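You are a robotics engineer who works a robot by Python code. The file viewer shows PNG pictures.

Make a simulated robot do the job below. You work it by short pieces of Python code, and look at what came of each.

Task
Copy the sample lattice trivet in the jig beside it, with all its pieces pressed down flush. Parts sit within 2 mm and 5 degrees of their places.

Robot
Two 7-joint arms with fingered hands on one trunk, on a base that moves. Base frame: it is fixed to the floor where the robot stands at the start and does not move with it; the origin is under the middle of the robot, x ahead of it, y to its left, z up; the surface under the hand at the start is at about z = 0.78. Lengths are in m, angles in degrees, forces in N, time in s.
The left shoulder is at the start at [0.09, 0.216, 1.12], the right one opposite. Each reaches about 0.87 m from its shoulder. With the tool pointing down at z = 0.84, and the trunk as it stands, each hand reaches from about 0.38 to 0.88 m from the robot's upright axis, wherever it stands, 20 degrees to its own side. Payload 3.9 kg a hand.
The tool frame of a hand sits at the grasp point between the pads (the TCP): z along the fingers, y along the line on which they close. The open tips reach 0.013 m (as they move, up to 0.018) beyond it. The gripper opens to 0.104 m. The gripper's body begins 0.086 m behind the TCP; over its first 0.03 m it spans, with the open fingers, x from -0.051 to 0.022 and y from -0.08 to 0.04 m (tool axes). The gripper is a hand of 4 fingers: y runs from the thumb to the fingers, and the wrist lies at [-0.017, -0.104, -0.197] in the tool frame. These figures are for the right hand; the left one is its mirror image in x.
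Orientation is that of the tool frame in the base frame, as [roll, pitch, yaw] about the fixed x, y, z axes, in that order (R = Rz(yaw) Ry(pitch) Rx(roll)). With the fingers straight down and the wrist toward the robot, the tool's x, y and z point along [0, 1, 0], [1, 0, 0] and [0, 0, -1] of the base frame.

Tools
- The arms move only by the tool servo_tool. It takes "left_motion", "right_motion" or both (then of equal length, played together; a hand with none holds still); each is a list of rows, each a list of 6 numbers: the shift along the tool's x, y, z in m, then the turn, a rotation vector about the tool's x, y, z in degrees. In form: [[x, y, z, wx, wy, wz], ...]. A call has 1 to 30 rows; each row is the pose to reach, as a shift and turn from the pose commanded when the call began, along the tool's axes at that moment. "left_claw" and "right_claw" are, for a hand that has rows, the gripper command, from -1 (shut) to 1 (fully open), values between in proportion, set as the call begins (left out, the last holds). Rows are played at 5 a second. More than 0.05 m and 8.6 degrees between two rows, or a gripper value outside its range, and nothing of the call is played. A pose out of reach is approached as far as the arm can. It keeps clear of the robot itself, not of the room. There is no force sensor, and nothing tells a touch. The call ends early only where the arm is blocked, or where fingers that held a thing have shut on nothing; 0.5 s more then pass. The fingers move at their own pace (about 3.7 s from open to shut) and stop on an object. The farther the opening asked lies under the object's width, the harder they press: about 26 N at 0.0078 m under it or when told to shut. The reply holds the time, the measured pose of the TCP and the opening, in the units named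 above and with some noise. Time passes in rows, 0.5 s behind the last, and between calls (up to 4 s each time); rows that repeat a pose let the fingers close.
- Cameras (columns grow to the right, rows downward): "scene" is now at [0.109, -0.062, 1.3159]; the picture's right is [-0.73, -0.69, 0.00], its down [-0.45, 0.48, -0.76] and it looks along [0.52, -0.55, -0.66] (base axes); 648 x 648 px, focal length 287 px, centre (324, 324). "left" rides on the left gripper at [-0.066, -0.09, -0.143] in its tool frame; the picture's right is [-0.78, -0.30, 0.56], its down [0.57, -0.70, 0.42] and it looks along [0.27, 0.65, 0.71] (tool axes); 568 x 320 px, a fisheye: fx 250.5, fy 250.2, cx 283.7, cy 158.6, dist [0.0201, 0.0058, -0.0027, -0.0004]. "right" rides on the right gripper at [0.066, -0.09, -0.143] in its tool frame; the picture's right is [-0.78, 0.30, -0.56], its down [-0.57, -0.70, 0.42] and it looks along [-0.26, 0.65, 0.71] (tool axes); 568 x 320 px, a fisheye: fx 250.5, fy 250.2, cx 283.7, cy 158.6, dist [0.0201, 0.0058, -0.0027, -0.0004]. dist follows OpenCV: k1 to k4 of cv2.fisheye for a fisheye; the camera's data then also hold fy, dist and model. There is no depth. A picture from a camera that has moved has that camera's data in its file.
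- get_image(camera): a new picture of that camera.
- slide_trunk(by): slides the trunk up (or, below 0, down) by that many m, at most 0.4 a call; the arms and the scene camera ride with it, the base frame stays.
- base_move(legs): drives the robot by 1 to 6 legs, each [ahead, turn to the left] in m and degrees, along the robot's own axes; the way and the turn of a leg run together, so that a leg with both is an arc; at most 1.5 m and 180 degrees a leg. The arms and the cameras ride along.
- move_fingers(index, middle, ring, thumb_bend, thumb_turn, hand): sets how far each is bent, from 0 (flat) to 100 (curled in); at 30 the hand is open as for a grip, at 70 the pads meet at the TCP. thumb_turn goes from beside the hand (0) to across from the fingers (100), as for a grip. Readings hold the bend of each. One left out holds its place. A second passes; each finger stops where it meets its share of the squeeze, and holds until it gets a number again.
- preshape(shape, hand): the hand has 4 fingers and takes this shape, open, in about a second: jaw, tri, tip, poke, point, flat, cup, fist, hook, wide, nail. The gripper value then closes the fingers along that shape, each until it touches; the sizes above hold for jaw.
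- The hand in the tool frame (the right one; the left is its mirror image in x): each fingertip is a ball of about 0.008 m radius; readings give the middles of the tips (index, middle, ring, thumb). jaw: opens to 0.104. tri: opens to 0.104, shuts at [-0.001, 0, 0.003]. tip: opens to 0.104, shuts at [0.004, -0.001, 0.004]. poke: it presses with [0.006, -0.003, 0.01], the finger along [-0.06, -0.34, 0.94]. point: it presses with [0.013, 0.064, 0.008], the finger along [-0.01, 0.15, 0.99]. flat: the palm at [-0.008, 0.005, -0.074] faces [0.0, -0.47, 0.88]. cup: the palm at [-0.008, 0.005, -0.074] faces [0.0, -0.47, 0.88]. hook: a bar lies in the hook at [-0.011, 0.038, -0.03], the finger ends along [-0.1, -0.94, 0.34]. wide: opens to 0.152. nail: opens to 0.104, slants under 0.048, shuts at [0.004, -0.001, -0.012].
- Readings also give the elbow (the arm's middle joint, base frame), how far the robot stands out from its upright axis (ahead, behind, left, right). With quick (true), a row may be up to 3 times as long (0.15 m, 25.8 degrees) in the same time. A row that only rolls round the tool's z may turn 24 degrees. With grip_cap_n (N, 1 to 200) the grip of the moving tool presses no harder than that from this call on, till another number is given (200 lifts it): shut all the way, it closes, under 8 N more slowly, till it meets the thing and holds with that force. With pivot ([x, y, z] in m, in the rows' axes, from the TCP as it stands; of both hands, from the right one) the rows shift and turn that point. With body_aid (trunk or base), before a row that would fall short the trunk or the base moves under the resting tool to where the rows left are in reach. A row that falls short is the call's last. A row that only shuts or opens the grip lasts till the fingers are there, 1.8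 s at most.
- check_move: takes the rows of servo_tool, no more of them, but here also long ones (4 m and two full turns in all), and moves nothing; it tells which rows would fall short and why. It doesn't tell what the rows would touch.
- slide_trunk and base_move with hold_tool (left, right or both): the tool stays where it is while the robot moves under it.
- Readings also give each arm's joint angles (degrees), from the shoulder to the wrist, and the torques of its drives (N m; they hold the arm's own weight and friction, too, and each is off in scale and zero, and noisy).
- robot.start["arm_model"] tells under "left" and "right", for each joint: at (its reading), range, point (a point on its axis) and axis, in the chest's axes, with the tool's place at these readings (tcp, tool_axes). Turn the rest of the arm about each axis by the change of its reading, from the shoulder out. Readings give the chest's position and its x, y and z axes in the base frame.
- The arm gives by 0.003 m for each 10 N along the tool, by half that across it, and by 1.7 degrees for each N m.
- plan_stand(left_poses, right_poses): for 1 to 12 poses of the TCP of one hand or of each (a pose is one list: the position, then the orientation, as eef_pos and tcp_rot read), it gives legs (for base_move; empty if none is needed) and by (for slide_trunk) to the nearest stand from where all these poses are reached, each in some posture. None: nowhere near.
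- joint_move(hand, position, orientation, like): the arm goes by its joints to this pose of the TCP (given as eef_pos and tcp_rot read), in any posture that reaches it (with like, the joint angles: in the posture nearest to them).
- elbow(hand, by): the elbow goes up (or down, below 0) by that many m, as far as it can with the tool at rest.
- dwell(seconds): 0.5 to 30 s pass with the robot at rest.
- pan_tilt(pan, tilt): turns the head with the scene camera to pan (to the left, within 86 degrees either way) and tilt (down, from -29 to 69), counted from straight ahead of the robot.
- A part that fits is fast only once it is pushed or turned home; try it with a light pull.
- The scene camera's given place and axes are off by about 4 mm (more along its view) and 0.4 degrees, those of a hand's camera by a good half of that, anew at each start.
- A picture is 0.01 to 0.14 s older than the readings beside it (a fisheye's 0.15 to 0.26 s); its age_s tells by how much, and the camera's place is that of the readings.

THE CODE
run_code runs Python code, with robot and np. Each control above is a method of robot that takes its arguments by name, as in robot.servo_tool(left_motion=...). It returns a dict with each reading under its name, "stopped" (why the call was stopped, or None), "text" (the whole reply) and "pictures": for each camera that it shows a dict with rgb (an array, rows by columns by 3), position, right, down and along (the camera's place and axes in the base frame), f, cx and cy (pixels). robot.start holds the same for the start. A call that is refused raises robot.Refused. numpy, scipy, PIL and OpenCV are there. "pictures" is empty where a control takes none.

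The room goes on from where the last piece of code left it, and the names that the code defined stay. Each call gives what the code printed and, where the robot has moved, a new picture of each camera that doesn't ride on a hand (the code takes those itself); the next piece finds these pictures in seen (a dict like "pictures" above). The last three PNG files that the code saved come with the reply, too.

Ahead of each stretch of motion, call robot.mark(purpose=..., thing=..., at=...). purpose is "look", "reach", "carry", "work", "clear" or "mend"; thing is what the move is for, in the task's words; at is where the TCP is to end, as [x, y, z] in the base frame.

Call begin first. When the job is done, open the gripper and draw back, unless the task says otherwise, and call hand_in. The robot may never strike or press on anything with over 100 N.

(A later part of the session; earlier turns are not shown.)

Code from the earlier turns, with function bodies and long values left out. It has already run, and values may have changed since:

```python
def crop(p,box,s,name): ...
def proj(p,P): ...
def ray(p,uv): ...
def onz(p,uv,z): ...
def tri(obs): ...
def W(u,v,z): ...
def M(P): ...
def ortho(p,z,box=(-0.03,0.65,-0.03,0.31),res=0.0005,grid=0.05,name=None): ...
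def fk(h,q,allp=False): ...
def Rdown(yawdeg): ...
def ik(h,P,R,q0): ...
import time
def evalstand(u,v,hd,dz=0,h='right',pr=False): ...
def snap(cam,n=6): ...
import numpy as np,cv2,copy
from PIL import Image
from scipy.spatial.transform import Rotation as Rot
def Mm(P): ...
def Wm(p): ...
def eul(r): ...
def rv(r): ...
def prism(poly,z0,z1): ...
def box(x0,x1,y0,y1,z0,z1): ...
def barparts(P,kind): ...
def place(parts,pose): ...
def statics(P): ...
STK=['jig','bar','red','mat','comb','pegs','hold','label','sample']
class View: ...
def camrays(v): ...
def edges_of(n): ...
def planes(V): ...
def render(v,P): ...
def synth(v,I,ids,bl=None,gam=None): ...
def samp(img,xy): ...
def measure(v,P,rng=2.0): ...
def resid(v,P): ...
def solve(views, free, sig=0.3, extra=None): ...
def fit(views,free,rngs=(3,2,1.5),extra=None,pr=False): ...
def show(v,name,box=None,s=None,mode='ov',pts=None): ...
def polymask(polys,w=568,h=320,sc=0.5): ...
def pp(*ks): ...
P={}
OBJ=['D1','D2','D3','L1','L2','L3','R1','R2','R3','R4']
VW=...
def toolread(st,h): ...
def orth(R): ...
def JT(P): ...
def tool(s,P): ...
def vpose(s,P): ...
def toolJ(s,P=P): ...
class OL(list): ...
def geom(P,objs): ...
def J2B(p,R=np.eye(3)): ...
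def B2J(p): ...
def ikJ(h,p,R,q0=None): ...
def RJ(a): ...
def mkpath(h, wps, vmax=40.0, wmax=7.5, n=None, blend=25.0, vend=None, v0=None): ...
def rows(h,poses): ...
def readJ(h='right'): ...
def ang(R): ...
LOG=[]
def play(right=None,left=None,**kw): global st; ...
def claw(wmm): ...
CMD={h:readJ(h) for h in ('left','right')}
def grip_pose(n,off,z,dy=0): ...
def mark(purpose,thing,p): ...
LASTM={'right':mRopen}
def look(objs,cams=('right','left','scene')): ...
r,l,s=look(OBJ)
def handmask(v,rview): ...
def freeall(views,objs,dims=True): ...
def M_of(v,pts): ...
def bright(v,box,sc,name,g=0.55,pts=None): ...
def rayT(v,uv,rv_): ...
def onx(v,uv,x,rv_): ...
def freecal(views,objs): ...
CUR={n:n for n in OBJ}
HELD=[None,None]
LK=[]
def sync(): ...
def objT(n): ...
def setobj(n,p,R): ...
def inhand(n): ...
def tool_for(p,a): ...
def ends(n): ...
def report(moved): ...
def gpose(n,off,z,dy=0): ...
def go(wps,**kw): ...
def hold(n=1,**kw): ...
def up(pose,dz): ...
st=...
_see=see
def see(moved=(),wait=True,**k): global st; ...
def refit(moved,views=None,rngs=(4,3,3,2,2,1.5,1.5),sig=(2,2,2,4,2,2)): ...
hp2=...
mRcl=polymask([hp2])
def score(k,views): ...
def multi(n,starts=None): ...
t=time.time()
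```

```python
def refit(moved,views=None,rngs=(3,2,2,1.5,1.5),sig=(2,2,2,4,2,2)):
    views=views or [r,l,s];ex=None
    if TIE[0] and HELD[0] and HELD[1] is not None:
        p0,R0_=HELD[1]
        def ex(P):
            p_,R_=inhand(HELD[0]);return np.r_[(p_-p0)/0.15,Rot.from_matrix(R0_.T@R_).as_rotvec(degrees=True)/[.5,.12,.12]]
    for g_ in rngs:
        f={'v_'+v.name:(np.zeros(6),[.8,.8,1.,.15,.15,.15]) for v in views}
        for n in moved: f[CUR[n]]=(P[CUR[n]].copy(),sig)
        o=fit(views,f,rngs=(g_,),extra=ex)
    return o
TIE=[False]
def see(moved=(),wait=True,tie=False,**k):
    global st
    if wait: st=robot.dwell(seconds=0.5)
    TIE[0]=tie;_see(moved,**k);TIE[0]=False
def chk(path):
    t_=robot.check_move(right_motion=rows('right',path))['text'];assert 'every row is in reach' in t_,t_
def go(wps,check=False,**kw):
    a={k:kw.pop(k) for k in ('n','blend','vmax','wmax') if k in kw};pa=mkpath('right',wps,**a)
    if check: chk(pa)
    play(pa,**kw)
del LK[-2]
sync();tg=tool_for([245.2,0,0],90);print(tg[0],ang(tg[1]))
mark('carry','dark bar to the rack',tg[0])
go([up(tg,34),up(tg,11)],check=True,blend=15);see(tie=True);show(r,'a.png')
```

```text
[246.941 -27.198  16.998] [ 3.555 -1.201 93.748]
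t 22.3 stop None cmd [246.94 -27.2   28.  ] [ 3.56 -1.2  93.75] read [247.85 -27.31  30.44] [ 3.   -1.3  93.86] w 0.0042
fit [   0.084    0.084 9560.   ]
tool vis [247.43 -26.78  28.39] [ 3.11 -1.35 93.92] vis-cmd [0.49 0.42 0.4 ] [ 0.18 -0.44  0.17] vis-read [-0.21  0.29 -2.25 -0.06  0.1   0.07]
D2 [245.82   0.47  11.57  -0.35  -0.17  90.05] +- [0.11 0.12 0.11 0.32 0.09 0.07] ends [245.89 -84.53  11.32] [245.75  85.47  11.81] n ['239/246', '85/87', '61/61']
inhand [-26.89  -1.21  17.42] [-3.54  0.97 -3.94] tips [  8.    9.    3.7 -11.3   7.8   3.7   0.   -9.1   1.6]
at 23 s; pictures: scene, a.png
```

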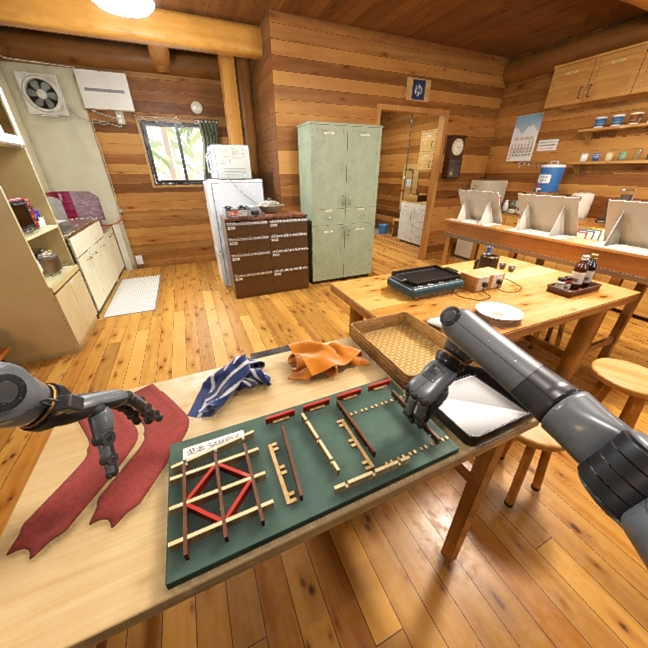

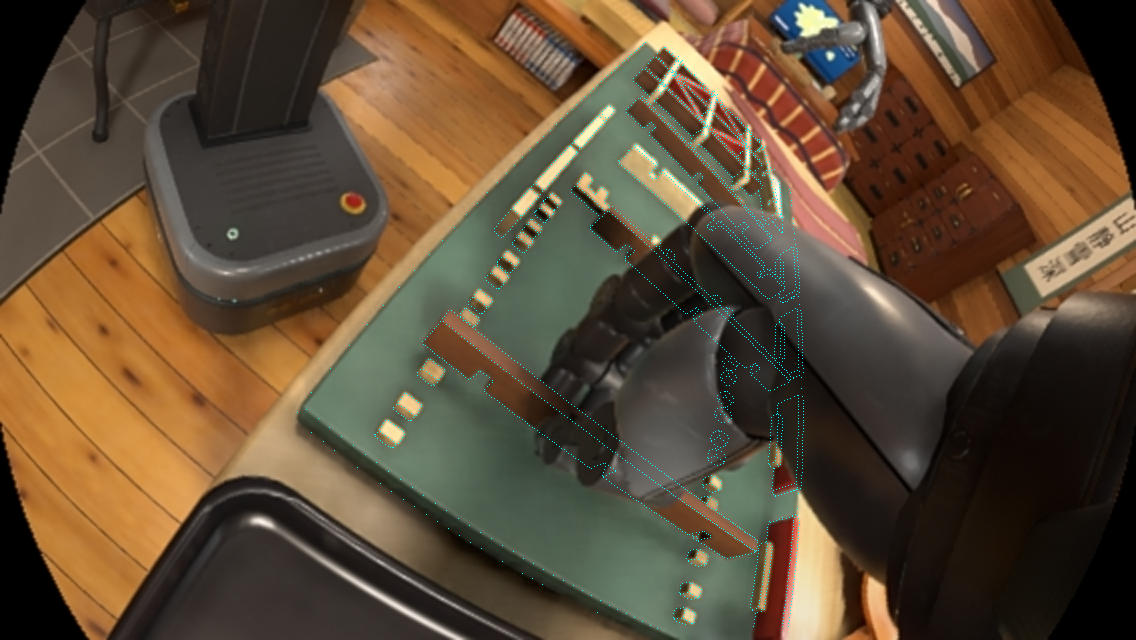

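```python
def recal(extra_views):
    vs=[VW[n] for n in ['S0','S1','R0','R1','L0','L1']]+extra_views
    f=freecal(vs,OBJ)
    for v in vs:
        if v.cam!='scene': f['v_'+v.name]=(np.zeros(6),[.55,.55,.55,.08,.08,.08])
        for k in v.objs:
            if '_' in k: f[k]=(P[k].copy(),[.3,.3,.3,1,.3,.3])
    f['jig']=(np.r_[P['jig'][:2],796,0],[10,10,2.5,3])
    fit(vs,f,rngs=(1.5,1.5),pr=True);pp(*STK,'c_right','c_left')
    for v in vs: print(v.name,P['v_'+v.name].round(2))
t=time.time();recal([k[0] for k in LK]+[LK[-2][1],l,s]);print(time.time()-t);report(['D2'])
```

```text
[    0.078     0.076 32619.   ]
[    0.076     0.076 32593.   ]
jig [282.74  99.69 796.32  -0.15] +- [0.44 0.33 1.07 0.06]
bar [170.     6.    18.    60.     6.31   9.  ] +- [0.19 0.03 0.05 0.06 0.07 0.17]
red [76.1   2.78  6.  ] +- [0.18 0.09 0.06]
mat [-291.57  291.51 -104.75  164.07   16.56] +- [0.09 0.16 0.07 0.12 0.21]
comb [85.46  7.37 11.33  6.52  6.76  5.83 69.87] +- [0.05 0.06 0.08 0.06 0.08 0.05 0.08]
pegs [125.    29.97   0.04  75.06   5.18   7.68   7.38   5.94] +- [0.11 0.03 0.09 0.07 0.09 0.1  0.13 0.1 ]
hold [-44.88  94.88 134.93  39.57   7.03   5.09   5.81] +- [0.19 0.14 0.9  0.3  1.79 0.12 0.12]
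label [-265.19 -134.76  110.03  140.49] +- [0.11 0.18 0.09 0.08]
sample [-200.    0.    0.] +- [0.18 0.07 0.  ]
c_right [ 1.52  0.76  1.72  0.03 -0.39  0.42] +- [0.38 0.41 1.09 0.05 0.05 0.05]
c_left [ 1.09  0.37 -1.59  0.09  0.03 -0.1 ] +- [0.52 0.6  1.08 0.05 0.06 0.06]
S0 [ 0.12  0.34  0.18 -0.01 -0.01 -0.02]
S1 [-0.04 -0.17 -0.1  -0.    0.    0.02]
R0 [ 0.37  0.65  0.2   0.02 -0.07 -0.09]
R1 [-0.3  -0.19  0.42  0.01  0.08  0.05]
L0 [-0.22 -0.2  -0.4  -0.02  0.06  0.01]
L1 [-0.24  0.31 -0.11 -0.    0.09 -0.12]
r8 [ 0.17 -0.75  0.17 -0.02  0.01 -0.05]
r9 [-0.54  0.29 -0.63 -0.03 -0.03  0.07]
r11 [-0.07 -0.01  0.29  0.01 -0.03 -0.02]
r12 [ 0.54  0.   -0.58 -0.02  0.07  0.02]
l11 [ 0.19 -0.13  0.42 -0.03 -0.07  0.06]
l12 [ 0.14 -0.04  0.32 -0.02 -0.07  0.06]
s12 [-0.13 -0.12 -0.17  0.    0.    0.02]
9.446745872497559
tool vis [247.55 -27.05  29.11] [ 3.07 -1.39 93.96] vis-cmd [0.61 0.14 1.11] [ 0.22 -0.48  0.2 ] vis-read [ 0.54  0.   -0.58 -0.02  0.07  0.02]
D2 [245.92   0.49  11.63  -0.37  -0.22  90.  ] +- [0.16 0.15 0.14 0.41 0.12 0.09] ends [245.92 -84.51  11.31] [245.91  85.49  11.95] n ['241/247', '85/87', '60/60']
inhand [-27.16  -1.25  18.1 ] [-3.52  0.96 -4.02] tips [  8.    9.    3.7 -11.3   7.8   3.7   0.   -9.1   1.6]
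at 23 s; pictures: none, as the robot has not moved
```

```python
sync();tg=tool_for([244.95,0.3,0],90)
go([up(tg,8)],n=2);see(tie=True)
```

```text
t 23.4 stop None cmd [246.69 -27.18  25.57] [ 3.45 -1.2  93.95] read [246.09 -28.21  25.78] [ 3.7  -1.1  93.95] w 0.0042
fit [   0.082    0.081 9555.   ]
tool vis [246.05 -26.54  25.88] [ 3.77 -1.15 93.96] vis-cmd [-0.64  0.64  0.31] [-0.07  0.31  0.01] vis-read [0.06 1.71 0.19 0.05 0.07 0.01]
D2 [244.19   0.89   8.13   0.4    0.2   90.13] +- [0.11 0.11 0.12 0.32 0.09 0.07] ends [244.38 -84.11   8.42] [244.    85.89   7.84] n ['235/247', '88/89', '54/60']
inhand [-27.13  -1.24  18.26] [-3.43  1.09 -3.91] tips [  8.    9.7   3.2 -11.1   8.1   4.3  -0.3  -8.8   3. ]
at 24 s; pictures: scene
```

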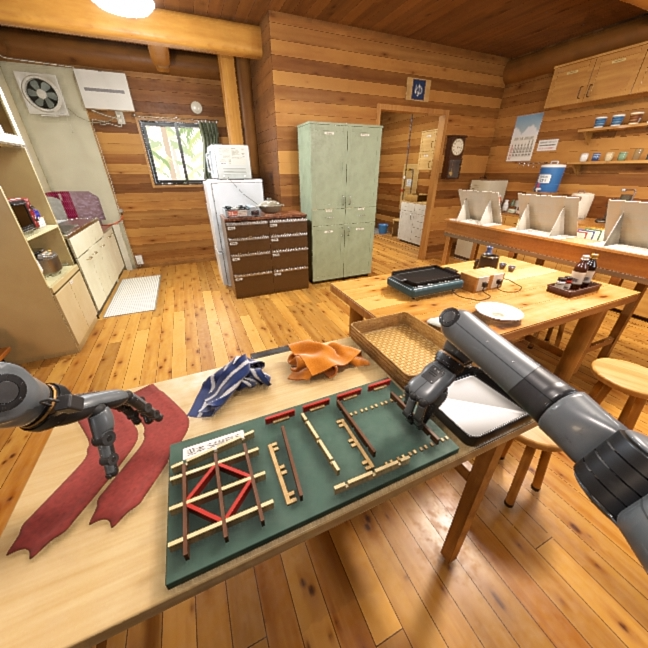

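```python
def nudge(dp,dr=(0,0,0),n=2,**kw):
    # shift/turn about the held part's centre, relative to the present command
    p,R=CMD['right'];piv=p+R@HELD[1][0] if HELD[0] else p;Rd=rv(np.array(dr,float))
    go([(piv+Rd@(p-piv)+dp,Rd@R)],n=n,**kw)
nudge([0.75,0,-1.2],[0,0,-0.1]);see(tie=True)
for c,s_ in LOG: print(s_['right_joint angles'],s_['chest position'],s_['right_joint torques'])
```

```text
t 24.4 stop None cmd [247.4  -27.18  24.37] [ 3.45 -1.2  93.85] read [246.88 -27.01  24.28] [ 3.7  -1.2  93.95] w 0.0025
fit [   0.082    0.082 9456.   ]
tool vis [247.11 -26.87  24.48] [ 3.77 -1.17 93.94] vis-cmd [-0.28  0.31  0.11] [-0.06  0.32  0.09] vis-read [ 0.18  0.01  0.6   0.06  0.08 -0.01]
D2 [245.43   0.56   6.6    0.8    0.42  89.91] +- [0.13 0.12 0.14 0.34 0.1  0.08] ends [245.3  -84.44   7.23] [245.56  85.55   5.97] n ['216/250', '30/87', '52/60']
inhand [-27.11  -1.42  18.38] [-3.05  1.32 -4.12] tips [  8.    9.7   3.2 -11.1   8.1   4.3  -0.3  -8.8   3. ]
[68.3, 23.2, -49.0, 69.8, 98.2, -85.5, -63.9] [0.1312, -0.1415, 1.0965] [16.51, 4.21, 7.6, 4.47, -0.05, 0.31, 0.03]
[59.5, 31.3, -49.0, 88.2, 96.9, -83.2, -57.9] [0.1315, -0.1405, 1.0968] [15.91, 2.7, 8.29, 3.98, 0.06, 0.23, -0.05]
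[57.7, 31.2, -49.6, 87.7, 96.0, -81.8, -59.2] [0.1315, -0.1406, 1.0967] [15.02, 2.83, 8.29, 4.41, -0.07, 0.34, -0.03]
[57.7, 31.2, -49.6, 87.7, 96.0, -81.8, -59.2] [0.1315, -0.1406, 1.0967] [15.28, 2.92, 8.39, 4.35, -0.01, 0.32, 0.0]
[60.4, 32.9, -48.5, 89.5, 98.6, -83.3, -56.8] [0.1315, -0.1406, 1.0963] [15.54, 3.62, 8.66, 3.77, -0.01, 0.35, -0.02]
[61.1, 41.8, -40.4, 55.8, 104.4, -100.7, -94.8] [0.1313, -0.1406, 1.0966] [17.64, 6.96, 6.16, 4.13, 0.06, -0.01, -0.02]
[61.2, 41.1, -40.4, 54.6, 104.5, -100.9, -95.2] [0.1315, -0.1406, 1.0965] [16.88, 6.98, 6.12, 4.3, 0.09, -0.03, -0.04]
[61.2, 41.0, -40.4, 54.3, 104.4, -100.9, -95.5] [0.1314, -0.1407, 1.0965] [16.96, 6.92, 6.0, 4.12, 0.1, -0.03, -0.03]
at 25 s; pictures: scene
```

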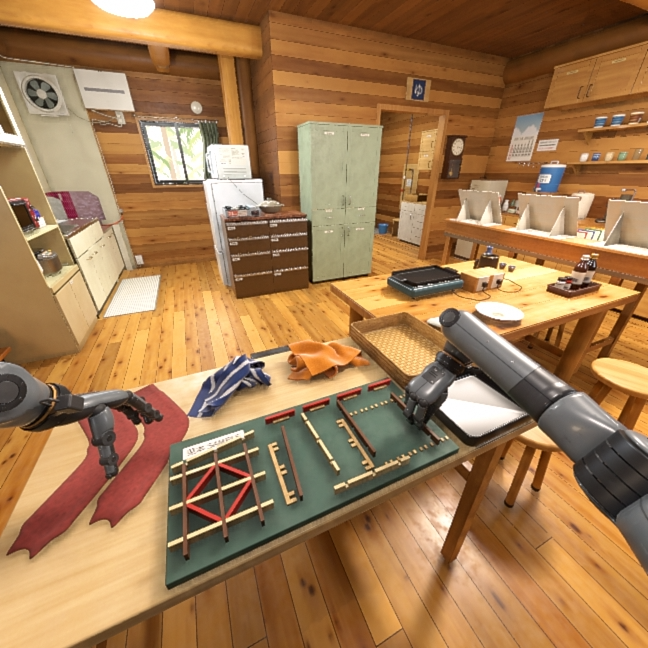

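```python
keep=(r,l,s,dict(CUR),list(HELD))
for r,l,s in LK[-4:]:
    CUR['D2']=[k for k in r.objs if k.startswith('D2')][0];refit(['D2'],rngs=(2,1.5,1.5));print(r.name,r.st['time_s']);report(['D2'])
show(r,'a.png',(190,120,400,320));show(l,'b.png',(460,0,568,90))
```

```text
r11 19.8
tool vis [-14.04 -10.87  51.09] [ 0.36 -0.11 92.83] vis-cmd [-261.44   16.32   26.72] [-0.9  -3.14 -1.05] vis-read [-0.07 -0.01  0.3   0.01 -0.04 -0.02]
D2 [-14.44  16.37  32.79  -3.2    0.91  88.99] +- [0.12 0.12 0.1  0.44 0.09 0.06] ends [-15.93 -68.6   34.14] [-12.94 101.35  31.44] n ['235/248', '179/182', '38/38']
inhand [-27.19  -1.07  18.34] [-3.57  1.   -3.85] tips [  8.    9.7   3.2 -11.1   8.1   4.3  -0.3  -8.8   3. ]
r12 22.8
tool vis [247.56 -27.05  29.1 ] [ 3.07 -1.39 93.97] vis-cmd [0.16 0.14 4.73] [ 0.21 -0.36  0.1 ] vis-read [ 0.55  0.01 -0.59 -0.02  0.07  0.02]
D2 [245.97   0.49  11.65  -0.44  -0.22  89.99] +- [0.15 0.16 0.15 0.47 0.14 0.1 ] ends [245.96 -84.51  11.32] [245.98  85.49  11.99] n ['238/245', '85/87', '60/60']
inhand [-27.15  -1.29  18.06] [-3.6   0.94 -4.03] tips [  8.    9.7   3.2 -11.1   8.1   4.3  -0.3  -8.8   3. ]
r13 23.9
tool vis [246.07 -26.56  25.91] [ 3.76 -1.16 93.95] vis-cmd [-1.33  0.62  1.54] [-0.06  0.31  0.11] vis-read [0.07 1.69 0.22 0.05 0.06 0.  ]
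D2 [244.21   0.84   8.09   0.29   0.58  90.39] +- [0.16 0.15 0.16 0.5  0.14 0.11] ends [244.79 -84.15   8.94] [243.64  85.84   7.23] n ['236/246', '89/89', '58/64']
inhand [-27.1   -1.24  18.33] [-3.54  1.49 -3.67] tips [  8.    9.7   3.2 -11.1   8.1   4.3  -0.3  -8.8   3. ]
r14 24.9
tool vis [247.11 -26.88  24.49] [ 3.77 -1.17 93.93] vis-cmd [-0.28  0.31  0.11] [-0.05  0.32  0.09] vis-read [ 0.18 -0.    0.6   0.06  0.08 -0.02]
D2 [245.09   0.3    5.71   0.1    1.8   90.78] +- [0.17 0.15 0.16 0.5  0.14 0.11] ends [246.25 -84.65   8.38] [243.94  85.25   3.04] n ['236/243', '87/87', '59/63']
inhand [-26.86  -1.12  19.3 ] [-3.74  2.75 -3.35] tips [  8.    9.7   3.2 -11.1   8.1   4.3  -0.3  -8.8   3. ]
at 25 s; pictures: a.png, b.png
```

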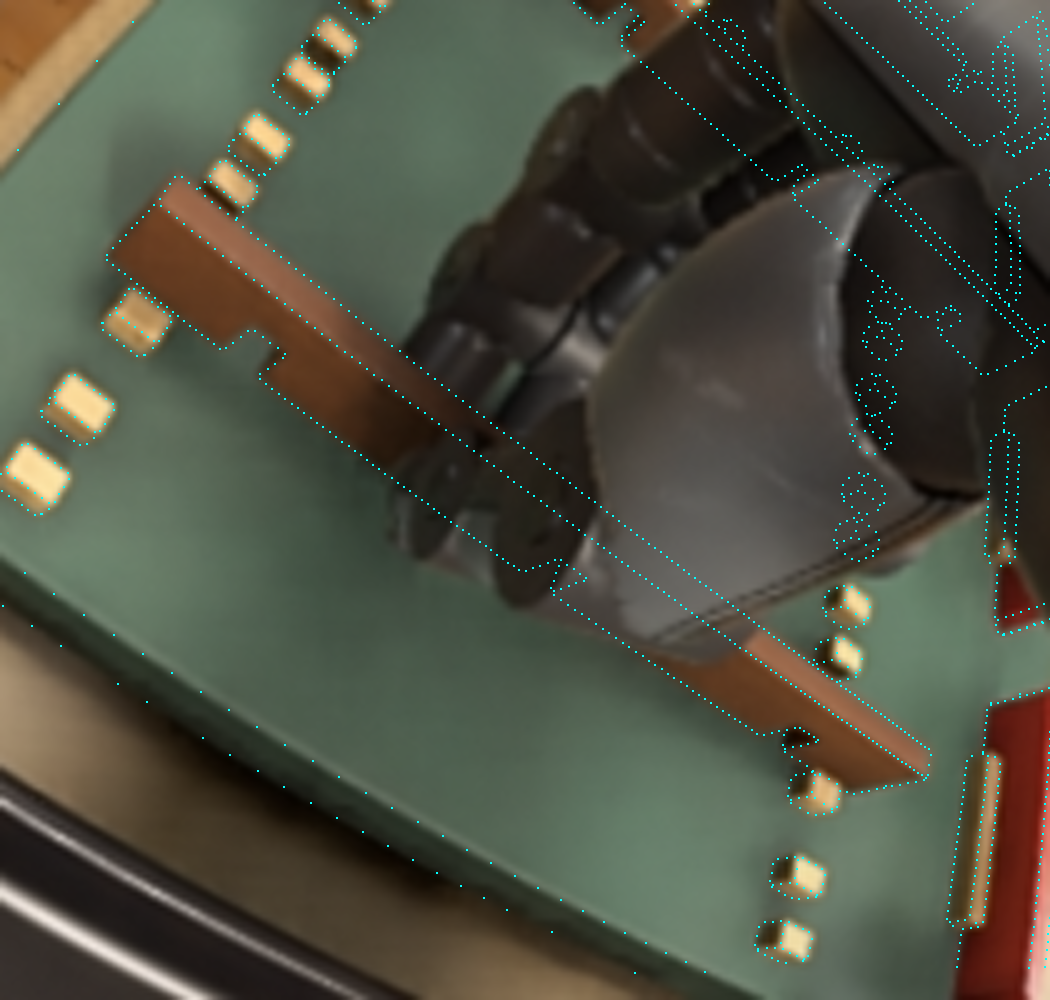

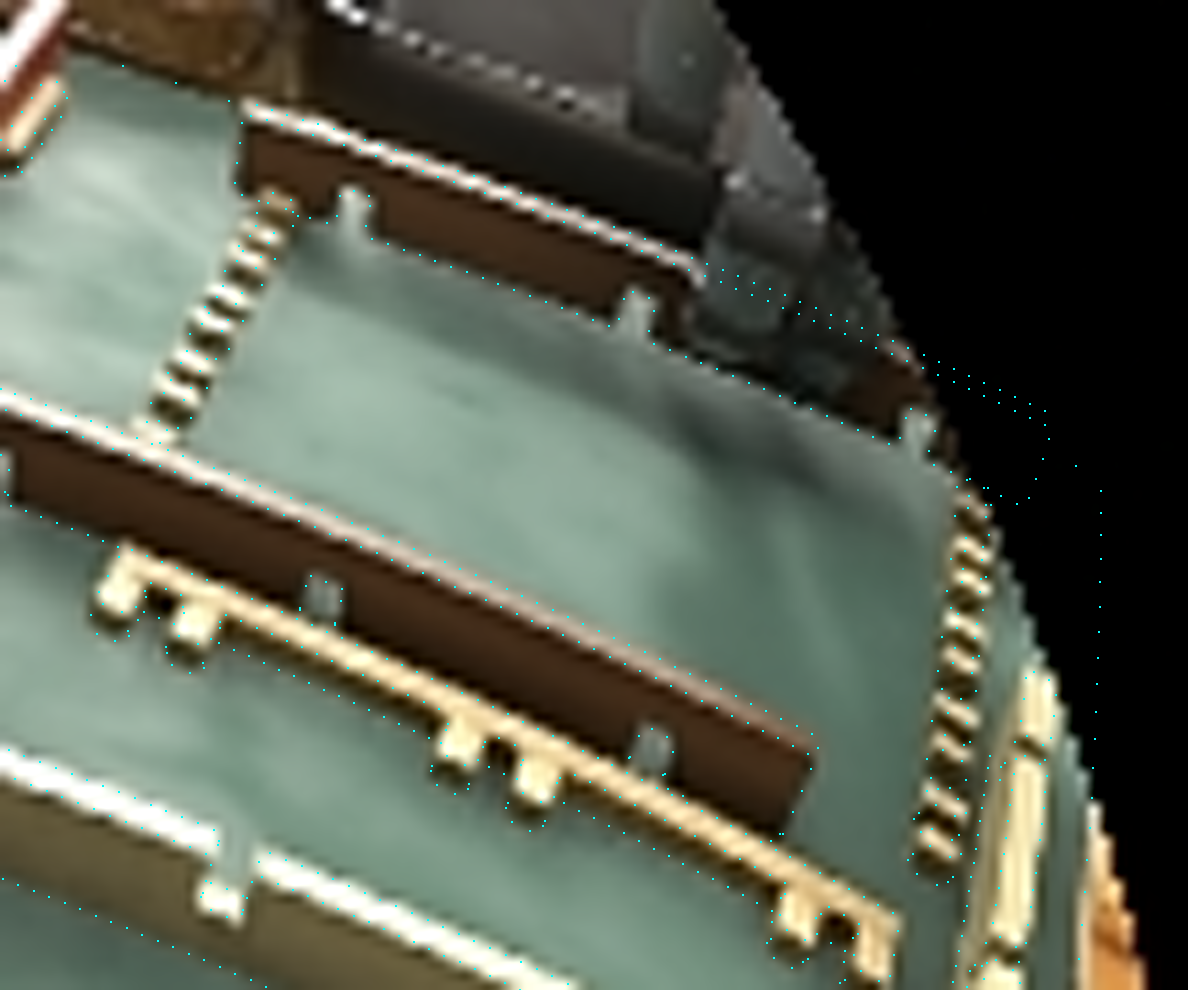

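```python
def cropim(v,box,sc,g=0.6):
    x0,y0,x1,y1=box;return cv2.resize((v.img[y0:y1,x0:x1]/255)**g*255,None,fx=sc,fy=sc,interpolation=cv2.INTER_CUBIC).clip(0,255).astype(np.uint8)
ims=[cropim(k[0],(255,160,325,250),6) for k in LK[-3:]]
Image.fromarray(np.hstack(ims)).save('a.png')
gr=[cv2.cvtColor(cropim(k[0],(200,130,390,290),5),cv2.COLOR_RGB2GRAY).astype(float) for k in LK[-3:]]
Image.fromarray(np.dstack([gr[0],gr[2],gr[2]]).astype(np.uint8)).save('b.png')
for k in LK[-4:]: print(k[0].st['time_s'],k[0].st['right_bend'],k[0].st['right_grip_width'],k[0].st['right_fingertips'])
print(st['text'])
```

```text
19.8 [70.0, 70.0, 100.0, 69.0, 100.0] 0.0042 [[0.008, 0.009, 0.0037], [-0.0113, 0.0078, 0.0037], [-0.0295, -0.0039, -0.0644], [0.0, -0.0091, 0.0016]]
22.8 [70.0, 70.0, 100.0, 69.0, 100.0] 0.0042 [[0.008, 0.009, 0.0037], [-0.0113, 0.0078, 0.0037], [-0.0295, -0.0039, -0.0644], [0.0, -0.0091, 0.0016]]
23.9 [70.0, 70.0, 100.0, 69.0, 100.0] 0.0026 [[0.008, 0.0097, 0.0032], [-0.0111, 0.0081, 0.0043], [-0.0295, -0.0039, -0.0644], [-0.0003, -0.0088, 0.003]]
24.9 [70.0, 69.0, 100.0, 69.0, 100.0] 0.0025 [[0.008, 0.0097, 0.0032], [-0.0111, 0.0081, 0.0043], [-0.0295, -0.0039, -0.0644], [-0.0003, -0.0088, 0.003]]
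time_s: 24.9
left_eef_pos: [0.7148, -0.2705, 0.9113]
left_tcp_rot: [-176.1, 15.0, 43.7]
left_grip_width: 0.1037
left_shape: jaw
left_bend: [30.0, 30.0, 30.0, 30.0, 98.0]
left_fingertips: [[-0.0118, 0.0587, 0.0035], [0.0113, 0.0598, 0.0038], [0.0349, 0.0604, 0.0006], [0.0003, -0.0596, 0.0005]]
left_joint angles: [61.5, 115.0, -77.9, 112.2, -63.6, 35.0, -172.1]
left_joint torques: [8.78, 7.72, 7.77, -1.93, 0.95, -0.61, -0.05]
left_elbow: [0.5478, 0.1342, 1.2043]
right_eef_pos: [0.3905, -0.7481, 0.8202]
right_tcp_rot: [176.3, 1.1, 160.8]
right_grip_width: 0.0025
right_shape: tri
right_bend: [70.0, 69.0, 100.0, 69.0, 100.0]
right_fingertips: [[0.008, 0.0097, 0.0032], [-0.0111, 0.0081, 0.0043], [-0.0295, -0.0039, -0.0644], [-0.0003, -0.0088, 0.003]]
right_joint angles: [61.2, 40.9, -40.4, 54.2, 104.3, -100.9, -95.6]
right_joint torques: [17.71, 7.02, 6.14, 4.2, 0.14, -0.13, 0.02]
right_elbow: [0.1039, -0.6231, 1.0268]
trunk travel left (down, up): [-0.549, 0.391]
robot x, y, heading: [0.1328, -0.1437, -47.6]
stands out: [0.74, 0.236, 0.56, 0.421]
chest position: [0.1315, -0.1407, 1.0965]
chest axes: [[0.6778, -0.7352, -0.0002], [0.7352, 0.6778, -0.0001], [0.0002, -0.0001, 1.0]]
head pan, tilt: [-0.1, 28.0]
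at 25 s; pictures: a.png, b.png
```

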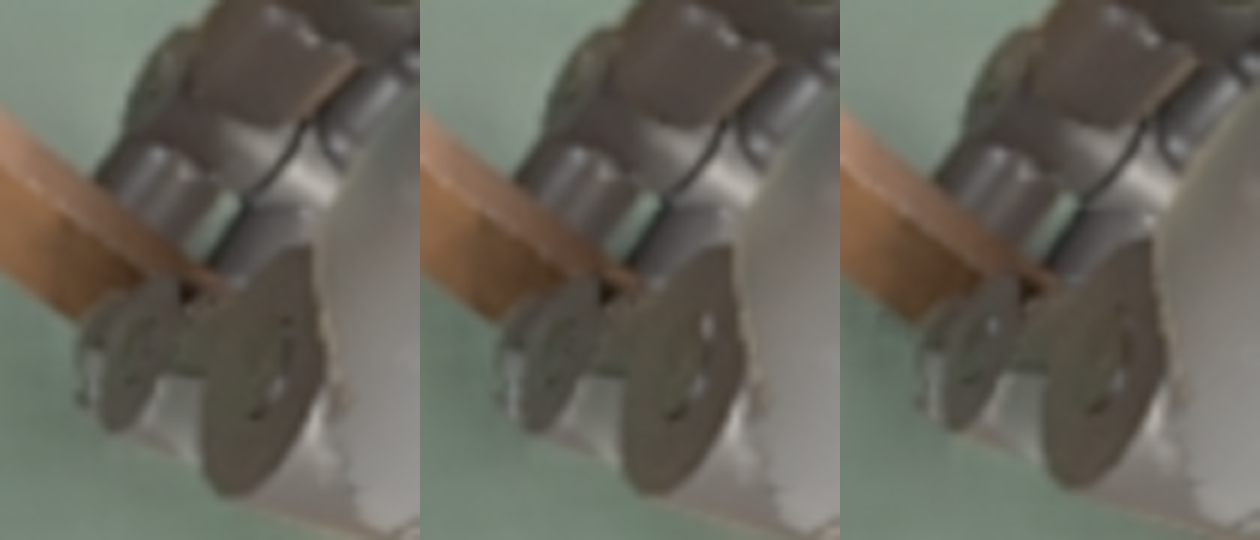

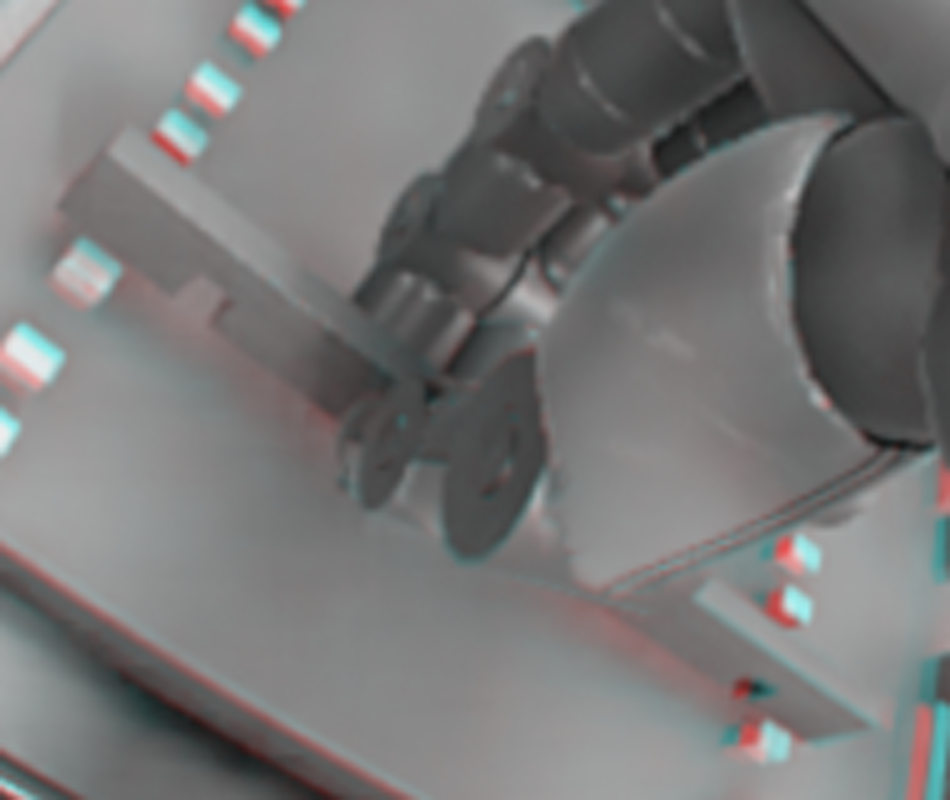

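```python
see();see()
```

```text
fit [   0.08     0.081 9535.   ]
tool vis [247.16 -26.66  24.51] [ 3.77 -1.17 93.95] vis-cmd [-0.24  0.52  0.14] [-0.05  0.32  0.11] vis-read [0.26 0.12 0.53 0.06 0.07 0.  ]
D2 [245.14   0.47   5.66   0.     1.84  90.77] +- [0.17 0.15 0.16 0.52 0.14 0.11] ends [246.28 -84.47   8.39] [244.    85.42   2.93] n ['237/242', '85/86', '60/64']
inhand [-26.82  -1.13  19.37] [-3.83  2.79 -3.38] tips [  8.    9.7   3.2 -11.1   8.1   4.3  -0.3  -8.8   3. ]
fit [   0.081    0.081 9524.   ]
tool vis [247.2  -26.71  24.51] [ 3.76 -1.17 93.94] vis-cmd [-0.19  0.47  0.14] [-0.05  0.31  0.1 ] vis-read [ 0.31  0.07  0.53  0.06  0.06 -0.  ]
D2 [245.14   0.44   5.67   0.09   1.82  90.79] +- [0.17 0.16 0.16 0.51 0.14 0.11] ends [246.31 -84.51   8.37] [243.98  85.39   2.97] n ['236/243', '85/86', '59/63']
inhand [-26.84  -1.08  19.36] [-3.73  2.77 -3.35] tips [  8.    9.7   3.2 -11.1   8.1   4.3  -0.3  -8.8   3. ]
at 26 s; pictures: scene
```

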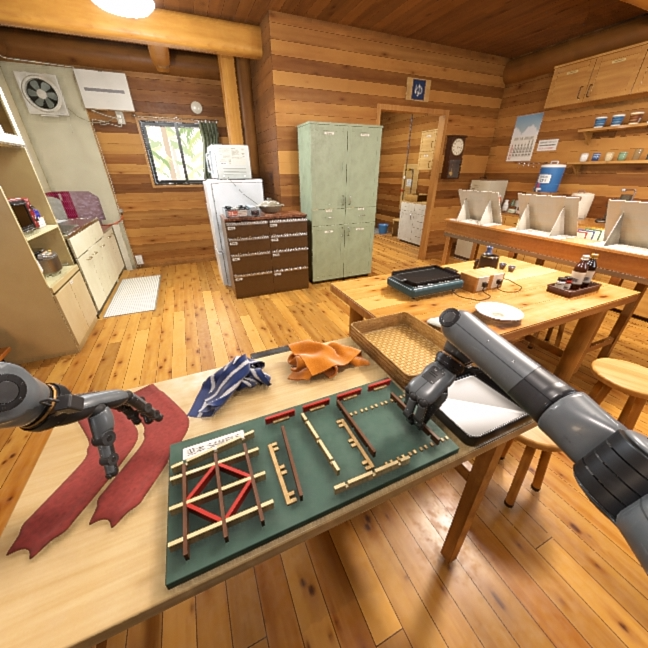

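```python
sync();a=tool_for([244.95,0.4,5.7],eul([0,1.5,90]));b=tool_for([244.95,0.4,3.8],eul([0,0.2,90]))
go([a,b],n=4,blend=0.5);see()
```

```text
t 27.1 stop None cmd [246.61 -27.3   21.87] [ 3.58 -2.78 93.16] read [246.75 -28.48  21.48] [ 3.5  -2.6  93.35] w 0.0025
fit [   0.08    0.08 9549.  ]
tool vis [246.1  -27.53  21.49] [ 3.47 -2.61 93.2 ] vis-cmd [-0.51 -0.23 -0.38] [-0.16 -0.12  0.03] vis-read [-0.64  0.95 -0.1   0.01 -0.03 -0.15]
D2 [244.42   0.08   3.34   0.01   0.42  90.1 ] +- [0.18 0.15 0.16 0.52 0.14 0.11] ends [244.57 -84.91   3.95] [244.27  85.08   2.72] n ['230/239', '87/87', '57/60']
inhand [-26.81  -1.04  19.36] [-3.6   2.83 -3.28] tips [  8.    9.7   3.2 -11.1   8.1   4.3  -0.3  -8.8   3. ]
at 28 s; pictures: scene
```

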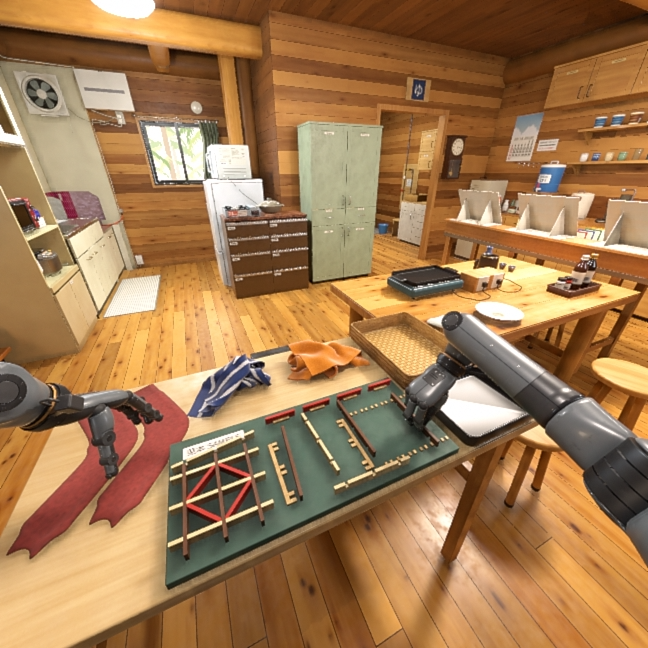

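```python
def gpose(n,off,z,dy=-0.8,roll=-2.0,yaw=-3.0,a=None):
    p,Ro=objT(n);a=P[CUR[n]][5] if a is None else a;R0=RJ(a);R=eul([0,0,a])@eul([roll,0,yaw]).T@RJ(0)
    return np.r_[p[:2],p[2]+z]-R0[:,0]*off+R0[:,1]*dy,R
def release(w=14):
    hold(1,right_claw=claw(w));n=HELD[0];HELD[:]=[None,None];return n
nudge([0.2,0,-3.1]);setobj('D2',[244.7,0.1,0],eul([0,0,90]))
mark('clear','dark bar in the rack',up(CMD['right'],30)[0]);release()
g=gpose('D1',-39,18.8);mark('reach','second dark bar standing in the jig',g[0])
go([up(CMD['right'],35),up(g,40),up(g,18)],check=True,blend=15);see(['D2'])
show(r,'a.png')
```

```text
t 28.3 stop None cmd [246.81 -27.3   18.77] [ 3.58 -2.78 93.16] read [246.22 -29.03  19.18] [ 3.5  -2.6  93.25] w 0.0025
t 29.8 stop None cmd [246.81 -27.3   18.77] [ 3.58 -2.78 93.16] read [246.22 -29.03  19.28] [ 3.4  -2.6  93.25] w 0.0126
t 32.6 stop None cmd [-60.84 -26.01  36.8 ] [ 2.   -0.1  87.89] read [-61.32 -25.01  36.28] [ 1.8   0.   87.65] w 0.0127
fit [   0.083    0.083 7489.   ]
tool vis [-61.55 -25.8   36.04] [ 1.86 -0.12 87.58] vis-cmd [-0.71  0.21 -0.76] [ 0.01 -0.14 -0.31] vis-read [-0.41 -0.86 -0.54  0.02  0.05 -0.07]
D2 [244.77   0.39   0.6    1.01   0.11  90.21] +- [1.9  0.7  1.49 3.39 1.3  1.85] ends [245.08 -84.61   0.77] [244.45  85.38   0.43] n ['0/0', '31/31', '0/0']
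at 33 s; pictures: scene, a.png
```

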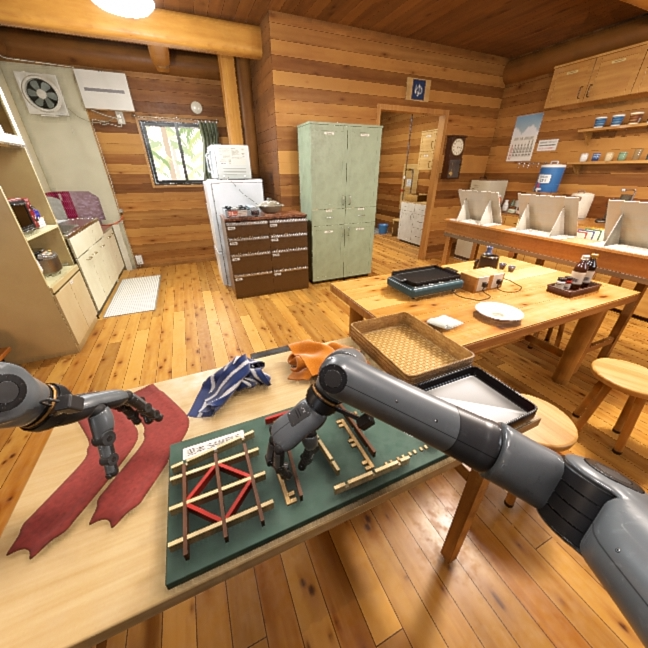

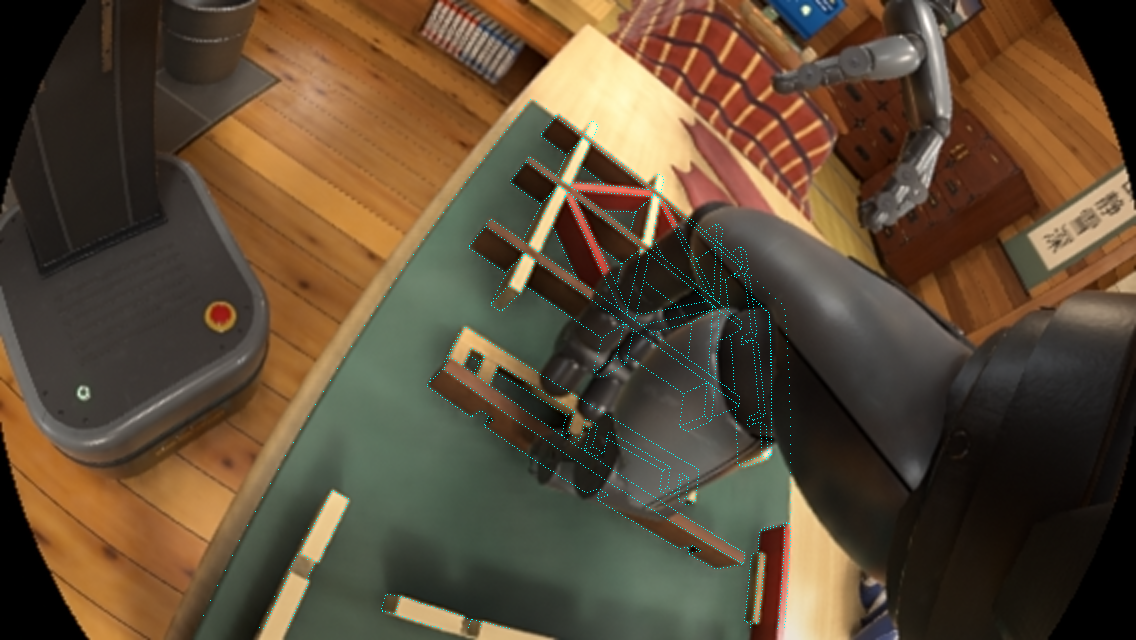

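```python
setobj('D2',[244.8,0.2,0],eul([0,0,90]))
sync();go([up(g,10),g],n=3,blend=4)
hold(1,right_claw=-1,grip_cap_n=200);HELD[:]=['D1',None];see(wait=False)
if (r.m['NM']==CUR['D1']).sum()<0.88*r.nall[CUR['D1']]: multi('D1')
mark('carry','dark bar to the rack',[185,-39,18])
go([up(CMD['right'],32)],n=3);see();show(r,'a.png',(190,120,400,320))
```

```text
t 34.2 stop None cmd [-60.84 -26.01  18.8 ] [ 2.   -0.1  87.89] read [-61.24 -25.19  20.18] [ 1.9  -0.1  88.15] w 0.0132
t 35.7 stop None cmd [-60.84 -26.01  18.8 ] [ 2.   -0.1  87.89] read [-60.73 -26.39  18.28] [ 1.8   0.   88.15] w 0.001
fit [   0.083    0.083 7348.   ]
tool vis [-60.66 -25.87  18.76] [ 1.85 -0.1  88.1 ] vis-cmd [ 0.18  0.14 -0.04] [-0.01 -0.14  0.21] vis-read [ 0.08  0.52  0.48  0.1   0.05 -0.05]
D1 [-58.35  13.12   1.08  -0.74  -0.38  84.49] +- [0.11 0.13 0.12 0.4  0.11 0.08] ends [-66.52 -71.49   0.5 ] [-50.19  97.72   1.65] n ['235/244', '144/153', '27/30']
inhand [-39.01  -1.59  17.72] [-2.59 -0.4  -3.6 ] tips [  6.9   9.    4.1 -10.4   7.7   3.4  -0.2  -7.5   1.7]
t 36.7 stop None cmd [-60.84 -26.01  50.8 ] [ 2.   -0.1  87.89] read [-61.09 -27.08  51.68] [ 1.8   0.   88.15] w 0.001
fit [   0.083    0.083 7374.   ]
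tool vis [-60.94 -26.28  51.16] [ 1.85 -0.13 88.12] vis-cmd [-0.1  -0.26  0.36] [ 0.02 -0.15  0.23] vis-read [ 0.23  0.62 -0.43  0.13  0.04 -0.03]
D1 [-58.64  12.79  33.44  -0.71  -0.4   84.57] +- [0.11 0.12 0.1  0.43 0.09 0.07] ends [-66.69 -71.83  32.84] [-50.58  97.4   34.04] n ['234/238', '181/183', '28/30']
inhand [-39.08  -1.6   17.77] [-2.56 -0.39 -3.54] tips [  6.9   9.    4.1 -10.4   7.7   3.4  -0.2  -7.5   1.7]
at 37 s; pictures: scene, a.png
```

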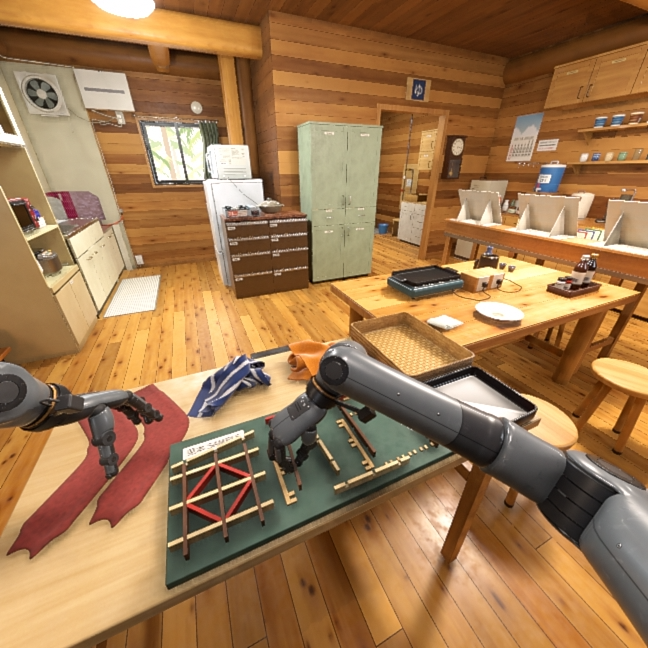

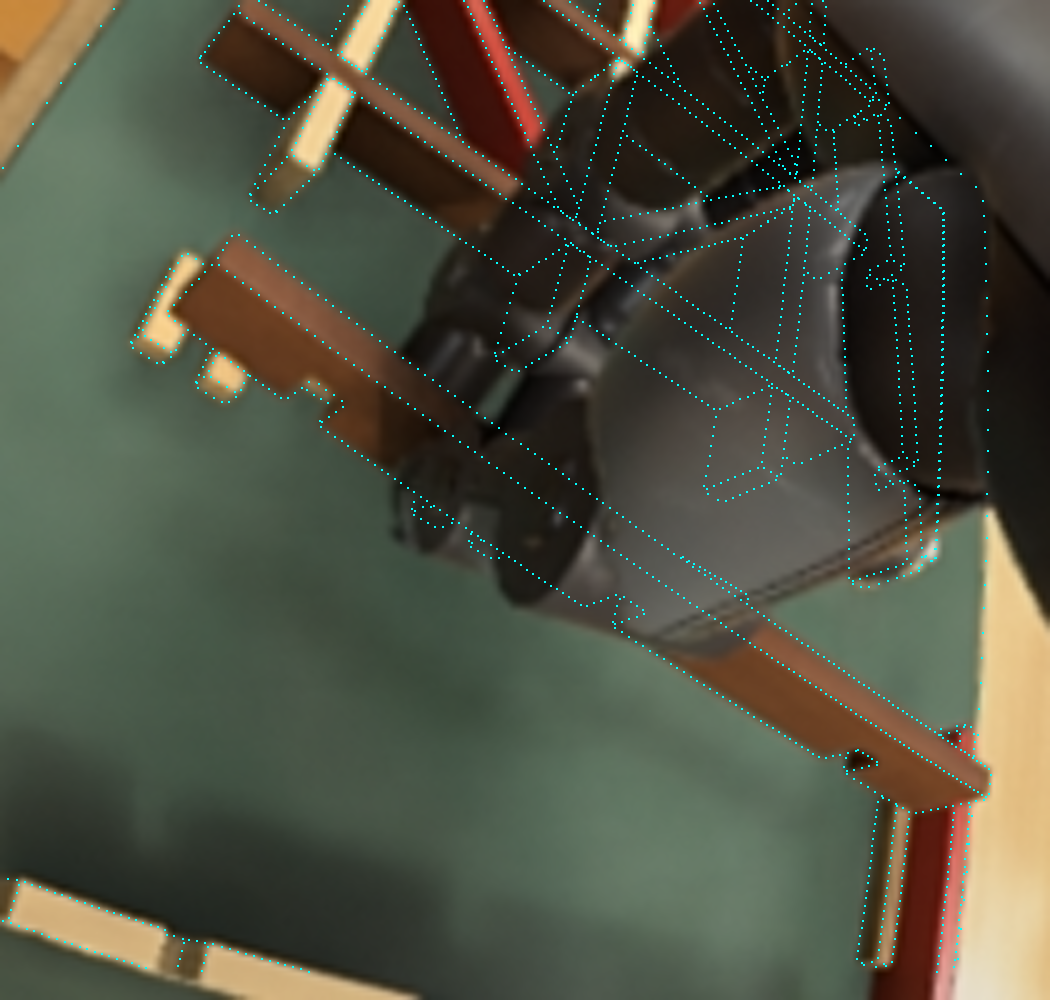

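```python
tg=tool_for([184.95,0,0],90)
go([up(tg,34),up(tg,9)],check=True,blend=12);see()
```

```text
t 39.5 stop None cmd [186.58 -38.98  26.98] [ 2.58  0.23 93.56] read [187.28 -38.46  26.28] [ 2.6   0.2  93.55] w 0.0009
fit [   0.085    0.085 9429.   ]
tool vis [186.77 -37.56  27.65] [ 2.65  0.26 93.5 ] vis-cmd [0.2  1.42 0.67] [-0.03  0.07 -0.06] vis-read [-0.56  0.77  0.96  0.04  0.06 -0.05]
D1 [185.16   1.3    9.78   0.44  -0.03  89.91] +- [0.16 0.17 0.15 0.5  0.15 0.1 ] ends [185.02 -83.7    9.73] [185.3   86.3    9.83] n ['226/240', '109/109', '47/50']
inhand [-38.97  -1.58  17.64] [-2.19 -0.46 -3.58] tips [  6.9   9.    4.1 -10.4   7.7   3.4  -0.2  -7.5   1.7]
at 40 s; pictures: scene
```

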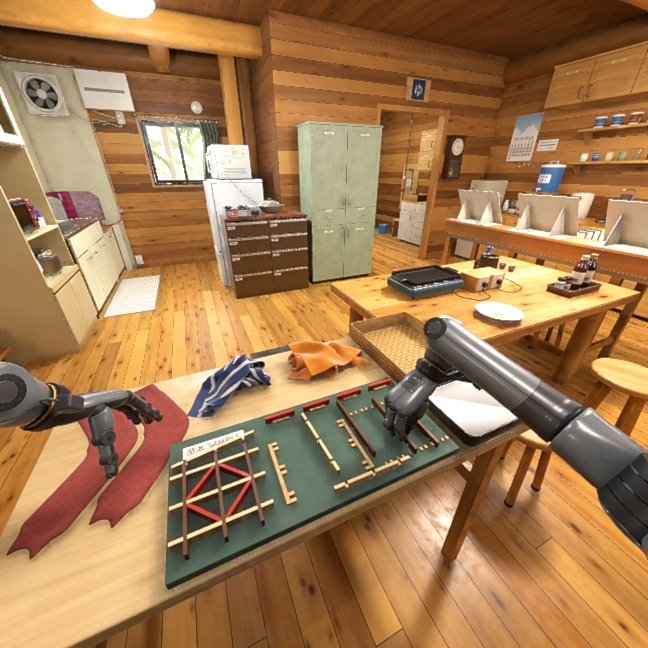

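```python
nudge([0,0,-9.5],n=3);see()
assert max(e[2] for e in ends('D1'))<2
mark('clear','dark bar in the rack',up(CMD['right'],30)[0]);release()
q=P[CUR['D1']];setobj('D1',[q[0],q[1],0],eul([0,0,q[5]]))
g=gpose('L2',-30,17.5);mark('reach','light bar standing in the jig',g[0])
go([up(CMD['right'],35),up(g,38),up(g,18)],check=True,blend=15);see()
```

```text
t 40.9 stop None cmd [186.58 -38.98  17.48] [ 2.58  0.23 93.56] read [187.35 -38.87  16.38] [ 2.6   0.2  93.55] w 0.0014
fit [   0.084    0.084 9476.   ]
tool vis [186.64 -37.96  18.01] [ 2.61  0.24 93.48] vis-cmd [0.07 1.01 0.53] [-0.01  0.04 -0.08] vis-read [-0.65  1.03  1.52  0.06  0.02 -0.07]
D1 [185.07   0.99   0.07  -0.04  -0.07  89.88] +- [0.15 0.14 0.15 0.47 0.15 0.1 ] ends [184.89 -84.01  -0.04] [185.25  85.99   0.17] n ['226/234', '106/107', '46/47']
inhand [-39.05  -1.61  17.73] [-2.63 -0.47 -3.58] tips [  6.9   9.    4.1 -10.4   7.7   3.4  -0.2  -7.5   1.7]
t 42.9 stop None cmd [186.58 -38.98  17.48] [ 2.58  0.23 93.56] read [187.2  -39.04  16.08] [ 2.6   0.3  93.55] w 0.0141
t 44.9 stop None cmd [14.69  0.64 35.44] [ 2.   -0.1  97.63] read [14.07  1.13 34.38] [ 2.    0.1  97.85] w 0.0141
fit [   0.084    0.084 8766.   ]
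tool vis [15.32  1.96 35.32] [ 1.97  0.1  97.84] vis-cmd [ 0.62  1.32 -0.13] [-0.2  -0.06  0.21] vis-read [ 1.25  0.82  0.73  0.01 -0.03 -0.01]
at 45 s; pictures: scene
```

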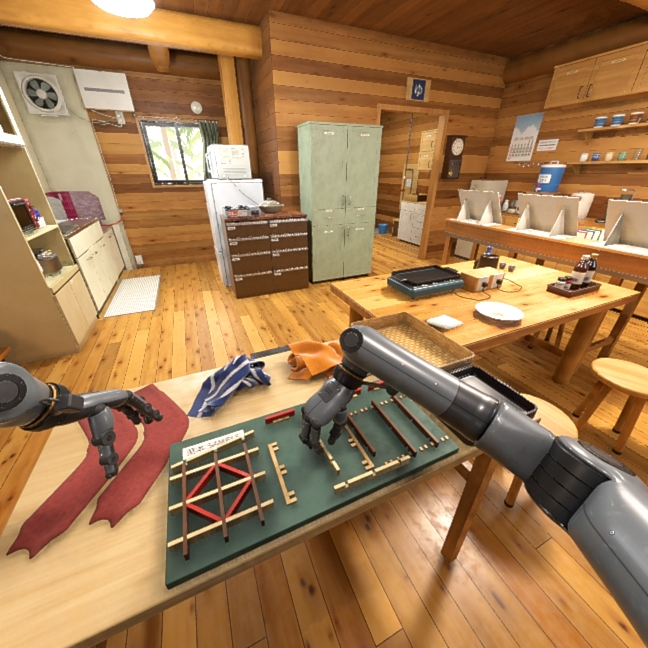

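```python
def grab(n,g):
    sync();go([up(g,10),g],n=3,blend=4)
    hold(1,right_claw=-1);HELD[:]=[n,None];see(wait=False)
    if (r.m['NM']==CUR[n]).sum()<0.8*r.nall[CUR[n]]: multi(n)
grab('L2',g)
tg=tool_for([0,0,0],0);mark('carry','light bar to the middle slot',tg[0])
go([up(CMD['right'],34),up(tg,34),up(tg,10)],check=True,blend=12);see();show(r,'a.png');print(st['right_joint angles'])
```

```text
t 46.5 stop None cmd [14.69  0.64 17.44] [ 2.   -0.1  97.63] read [14.37 -1.35 18.28] [ 1.9  -0.3  97.55] w 0.0141
t 48.0 stop None cmd [14.69  0.64 17.44] [ 2.   -0.1  97.63] read [14.62 -0.91 17.98] [ 1.9  -0.3  97.55] w 0.0005
fit [   0.087    0.087 8650.   ]
tool vis [15.27 -0.17 17.95] [ 2.09 -0.28 97.44] vis-cmd [ 0.58 -0.81  0.51] [ 0.17  0.12 -0.18] vis-read [ 0.65  0.74 -0.03 -0.04  0.19 -0.11]
L2 [10.45 30.84  0.85 -1.22 -0.58 95.87] +- [0.11 0.09 0.11 0.37 0.1  0.07] ends [ 19.15 -53.71  -0.02] [  1.75 115.39   1.71] n ['251/254', '130/157', '36/40']
inhand [-31.29   0.13  17.28] [-3.32 -0.35 -1.56] tips [  7.6   8.    4.3 -10.4   8.3   3.   -0.5  -7.9   2.6]
t 52.3 stop None cmd [-31.17  -1.99  27.38] [3.32 0.26 1.58] read [-31.84  -3.16  27.98] [3.6  0.7  1.95] w 0.0004
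fit [   0.092    0.092 9784.   ]
tool vis [-33.32  -3.92  27.85] [3.33 0.64 1.44] vis-cmd [-2.15 -1.93  0.47] [-0.01  0.37 -0.14] vis-read [-1.4  -0.94  0.17  0.03  0.04 -0.01]
L2 [-2.23 -2.81 10.84 -0.54 -0.84 -1.51] +- [0.12 0.16 0.17 0.48 0.13 0.09] ends [-87.19  -0.56   9.6 ] [82.73 -5.05 12.08] n ['253/263', '65/72', '0/0']
inhand [-31.29  -0.63  16.66] [-3.83 -1.64 -2.86] tips [  7.6   8.    4.3 -10.4   8.3   3.   -0.5  -7.9   2.6]
[44.0, 33.5, -59.1, 116.0, 24.0, -76.0, 54.3]
at 53 s; pictures: scene, a.png
```

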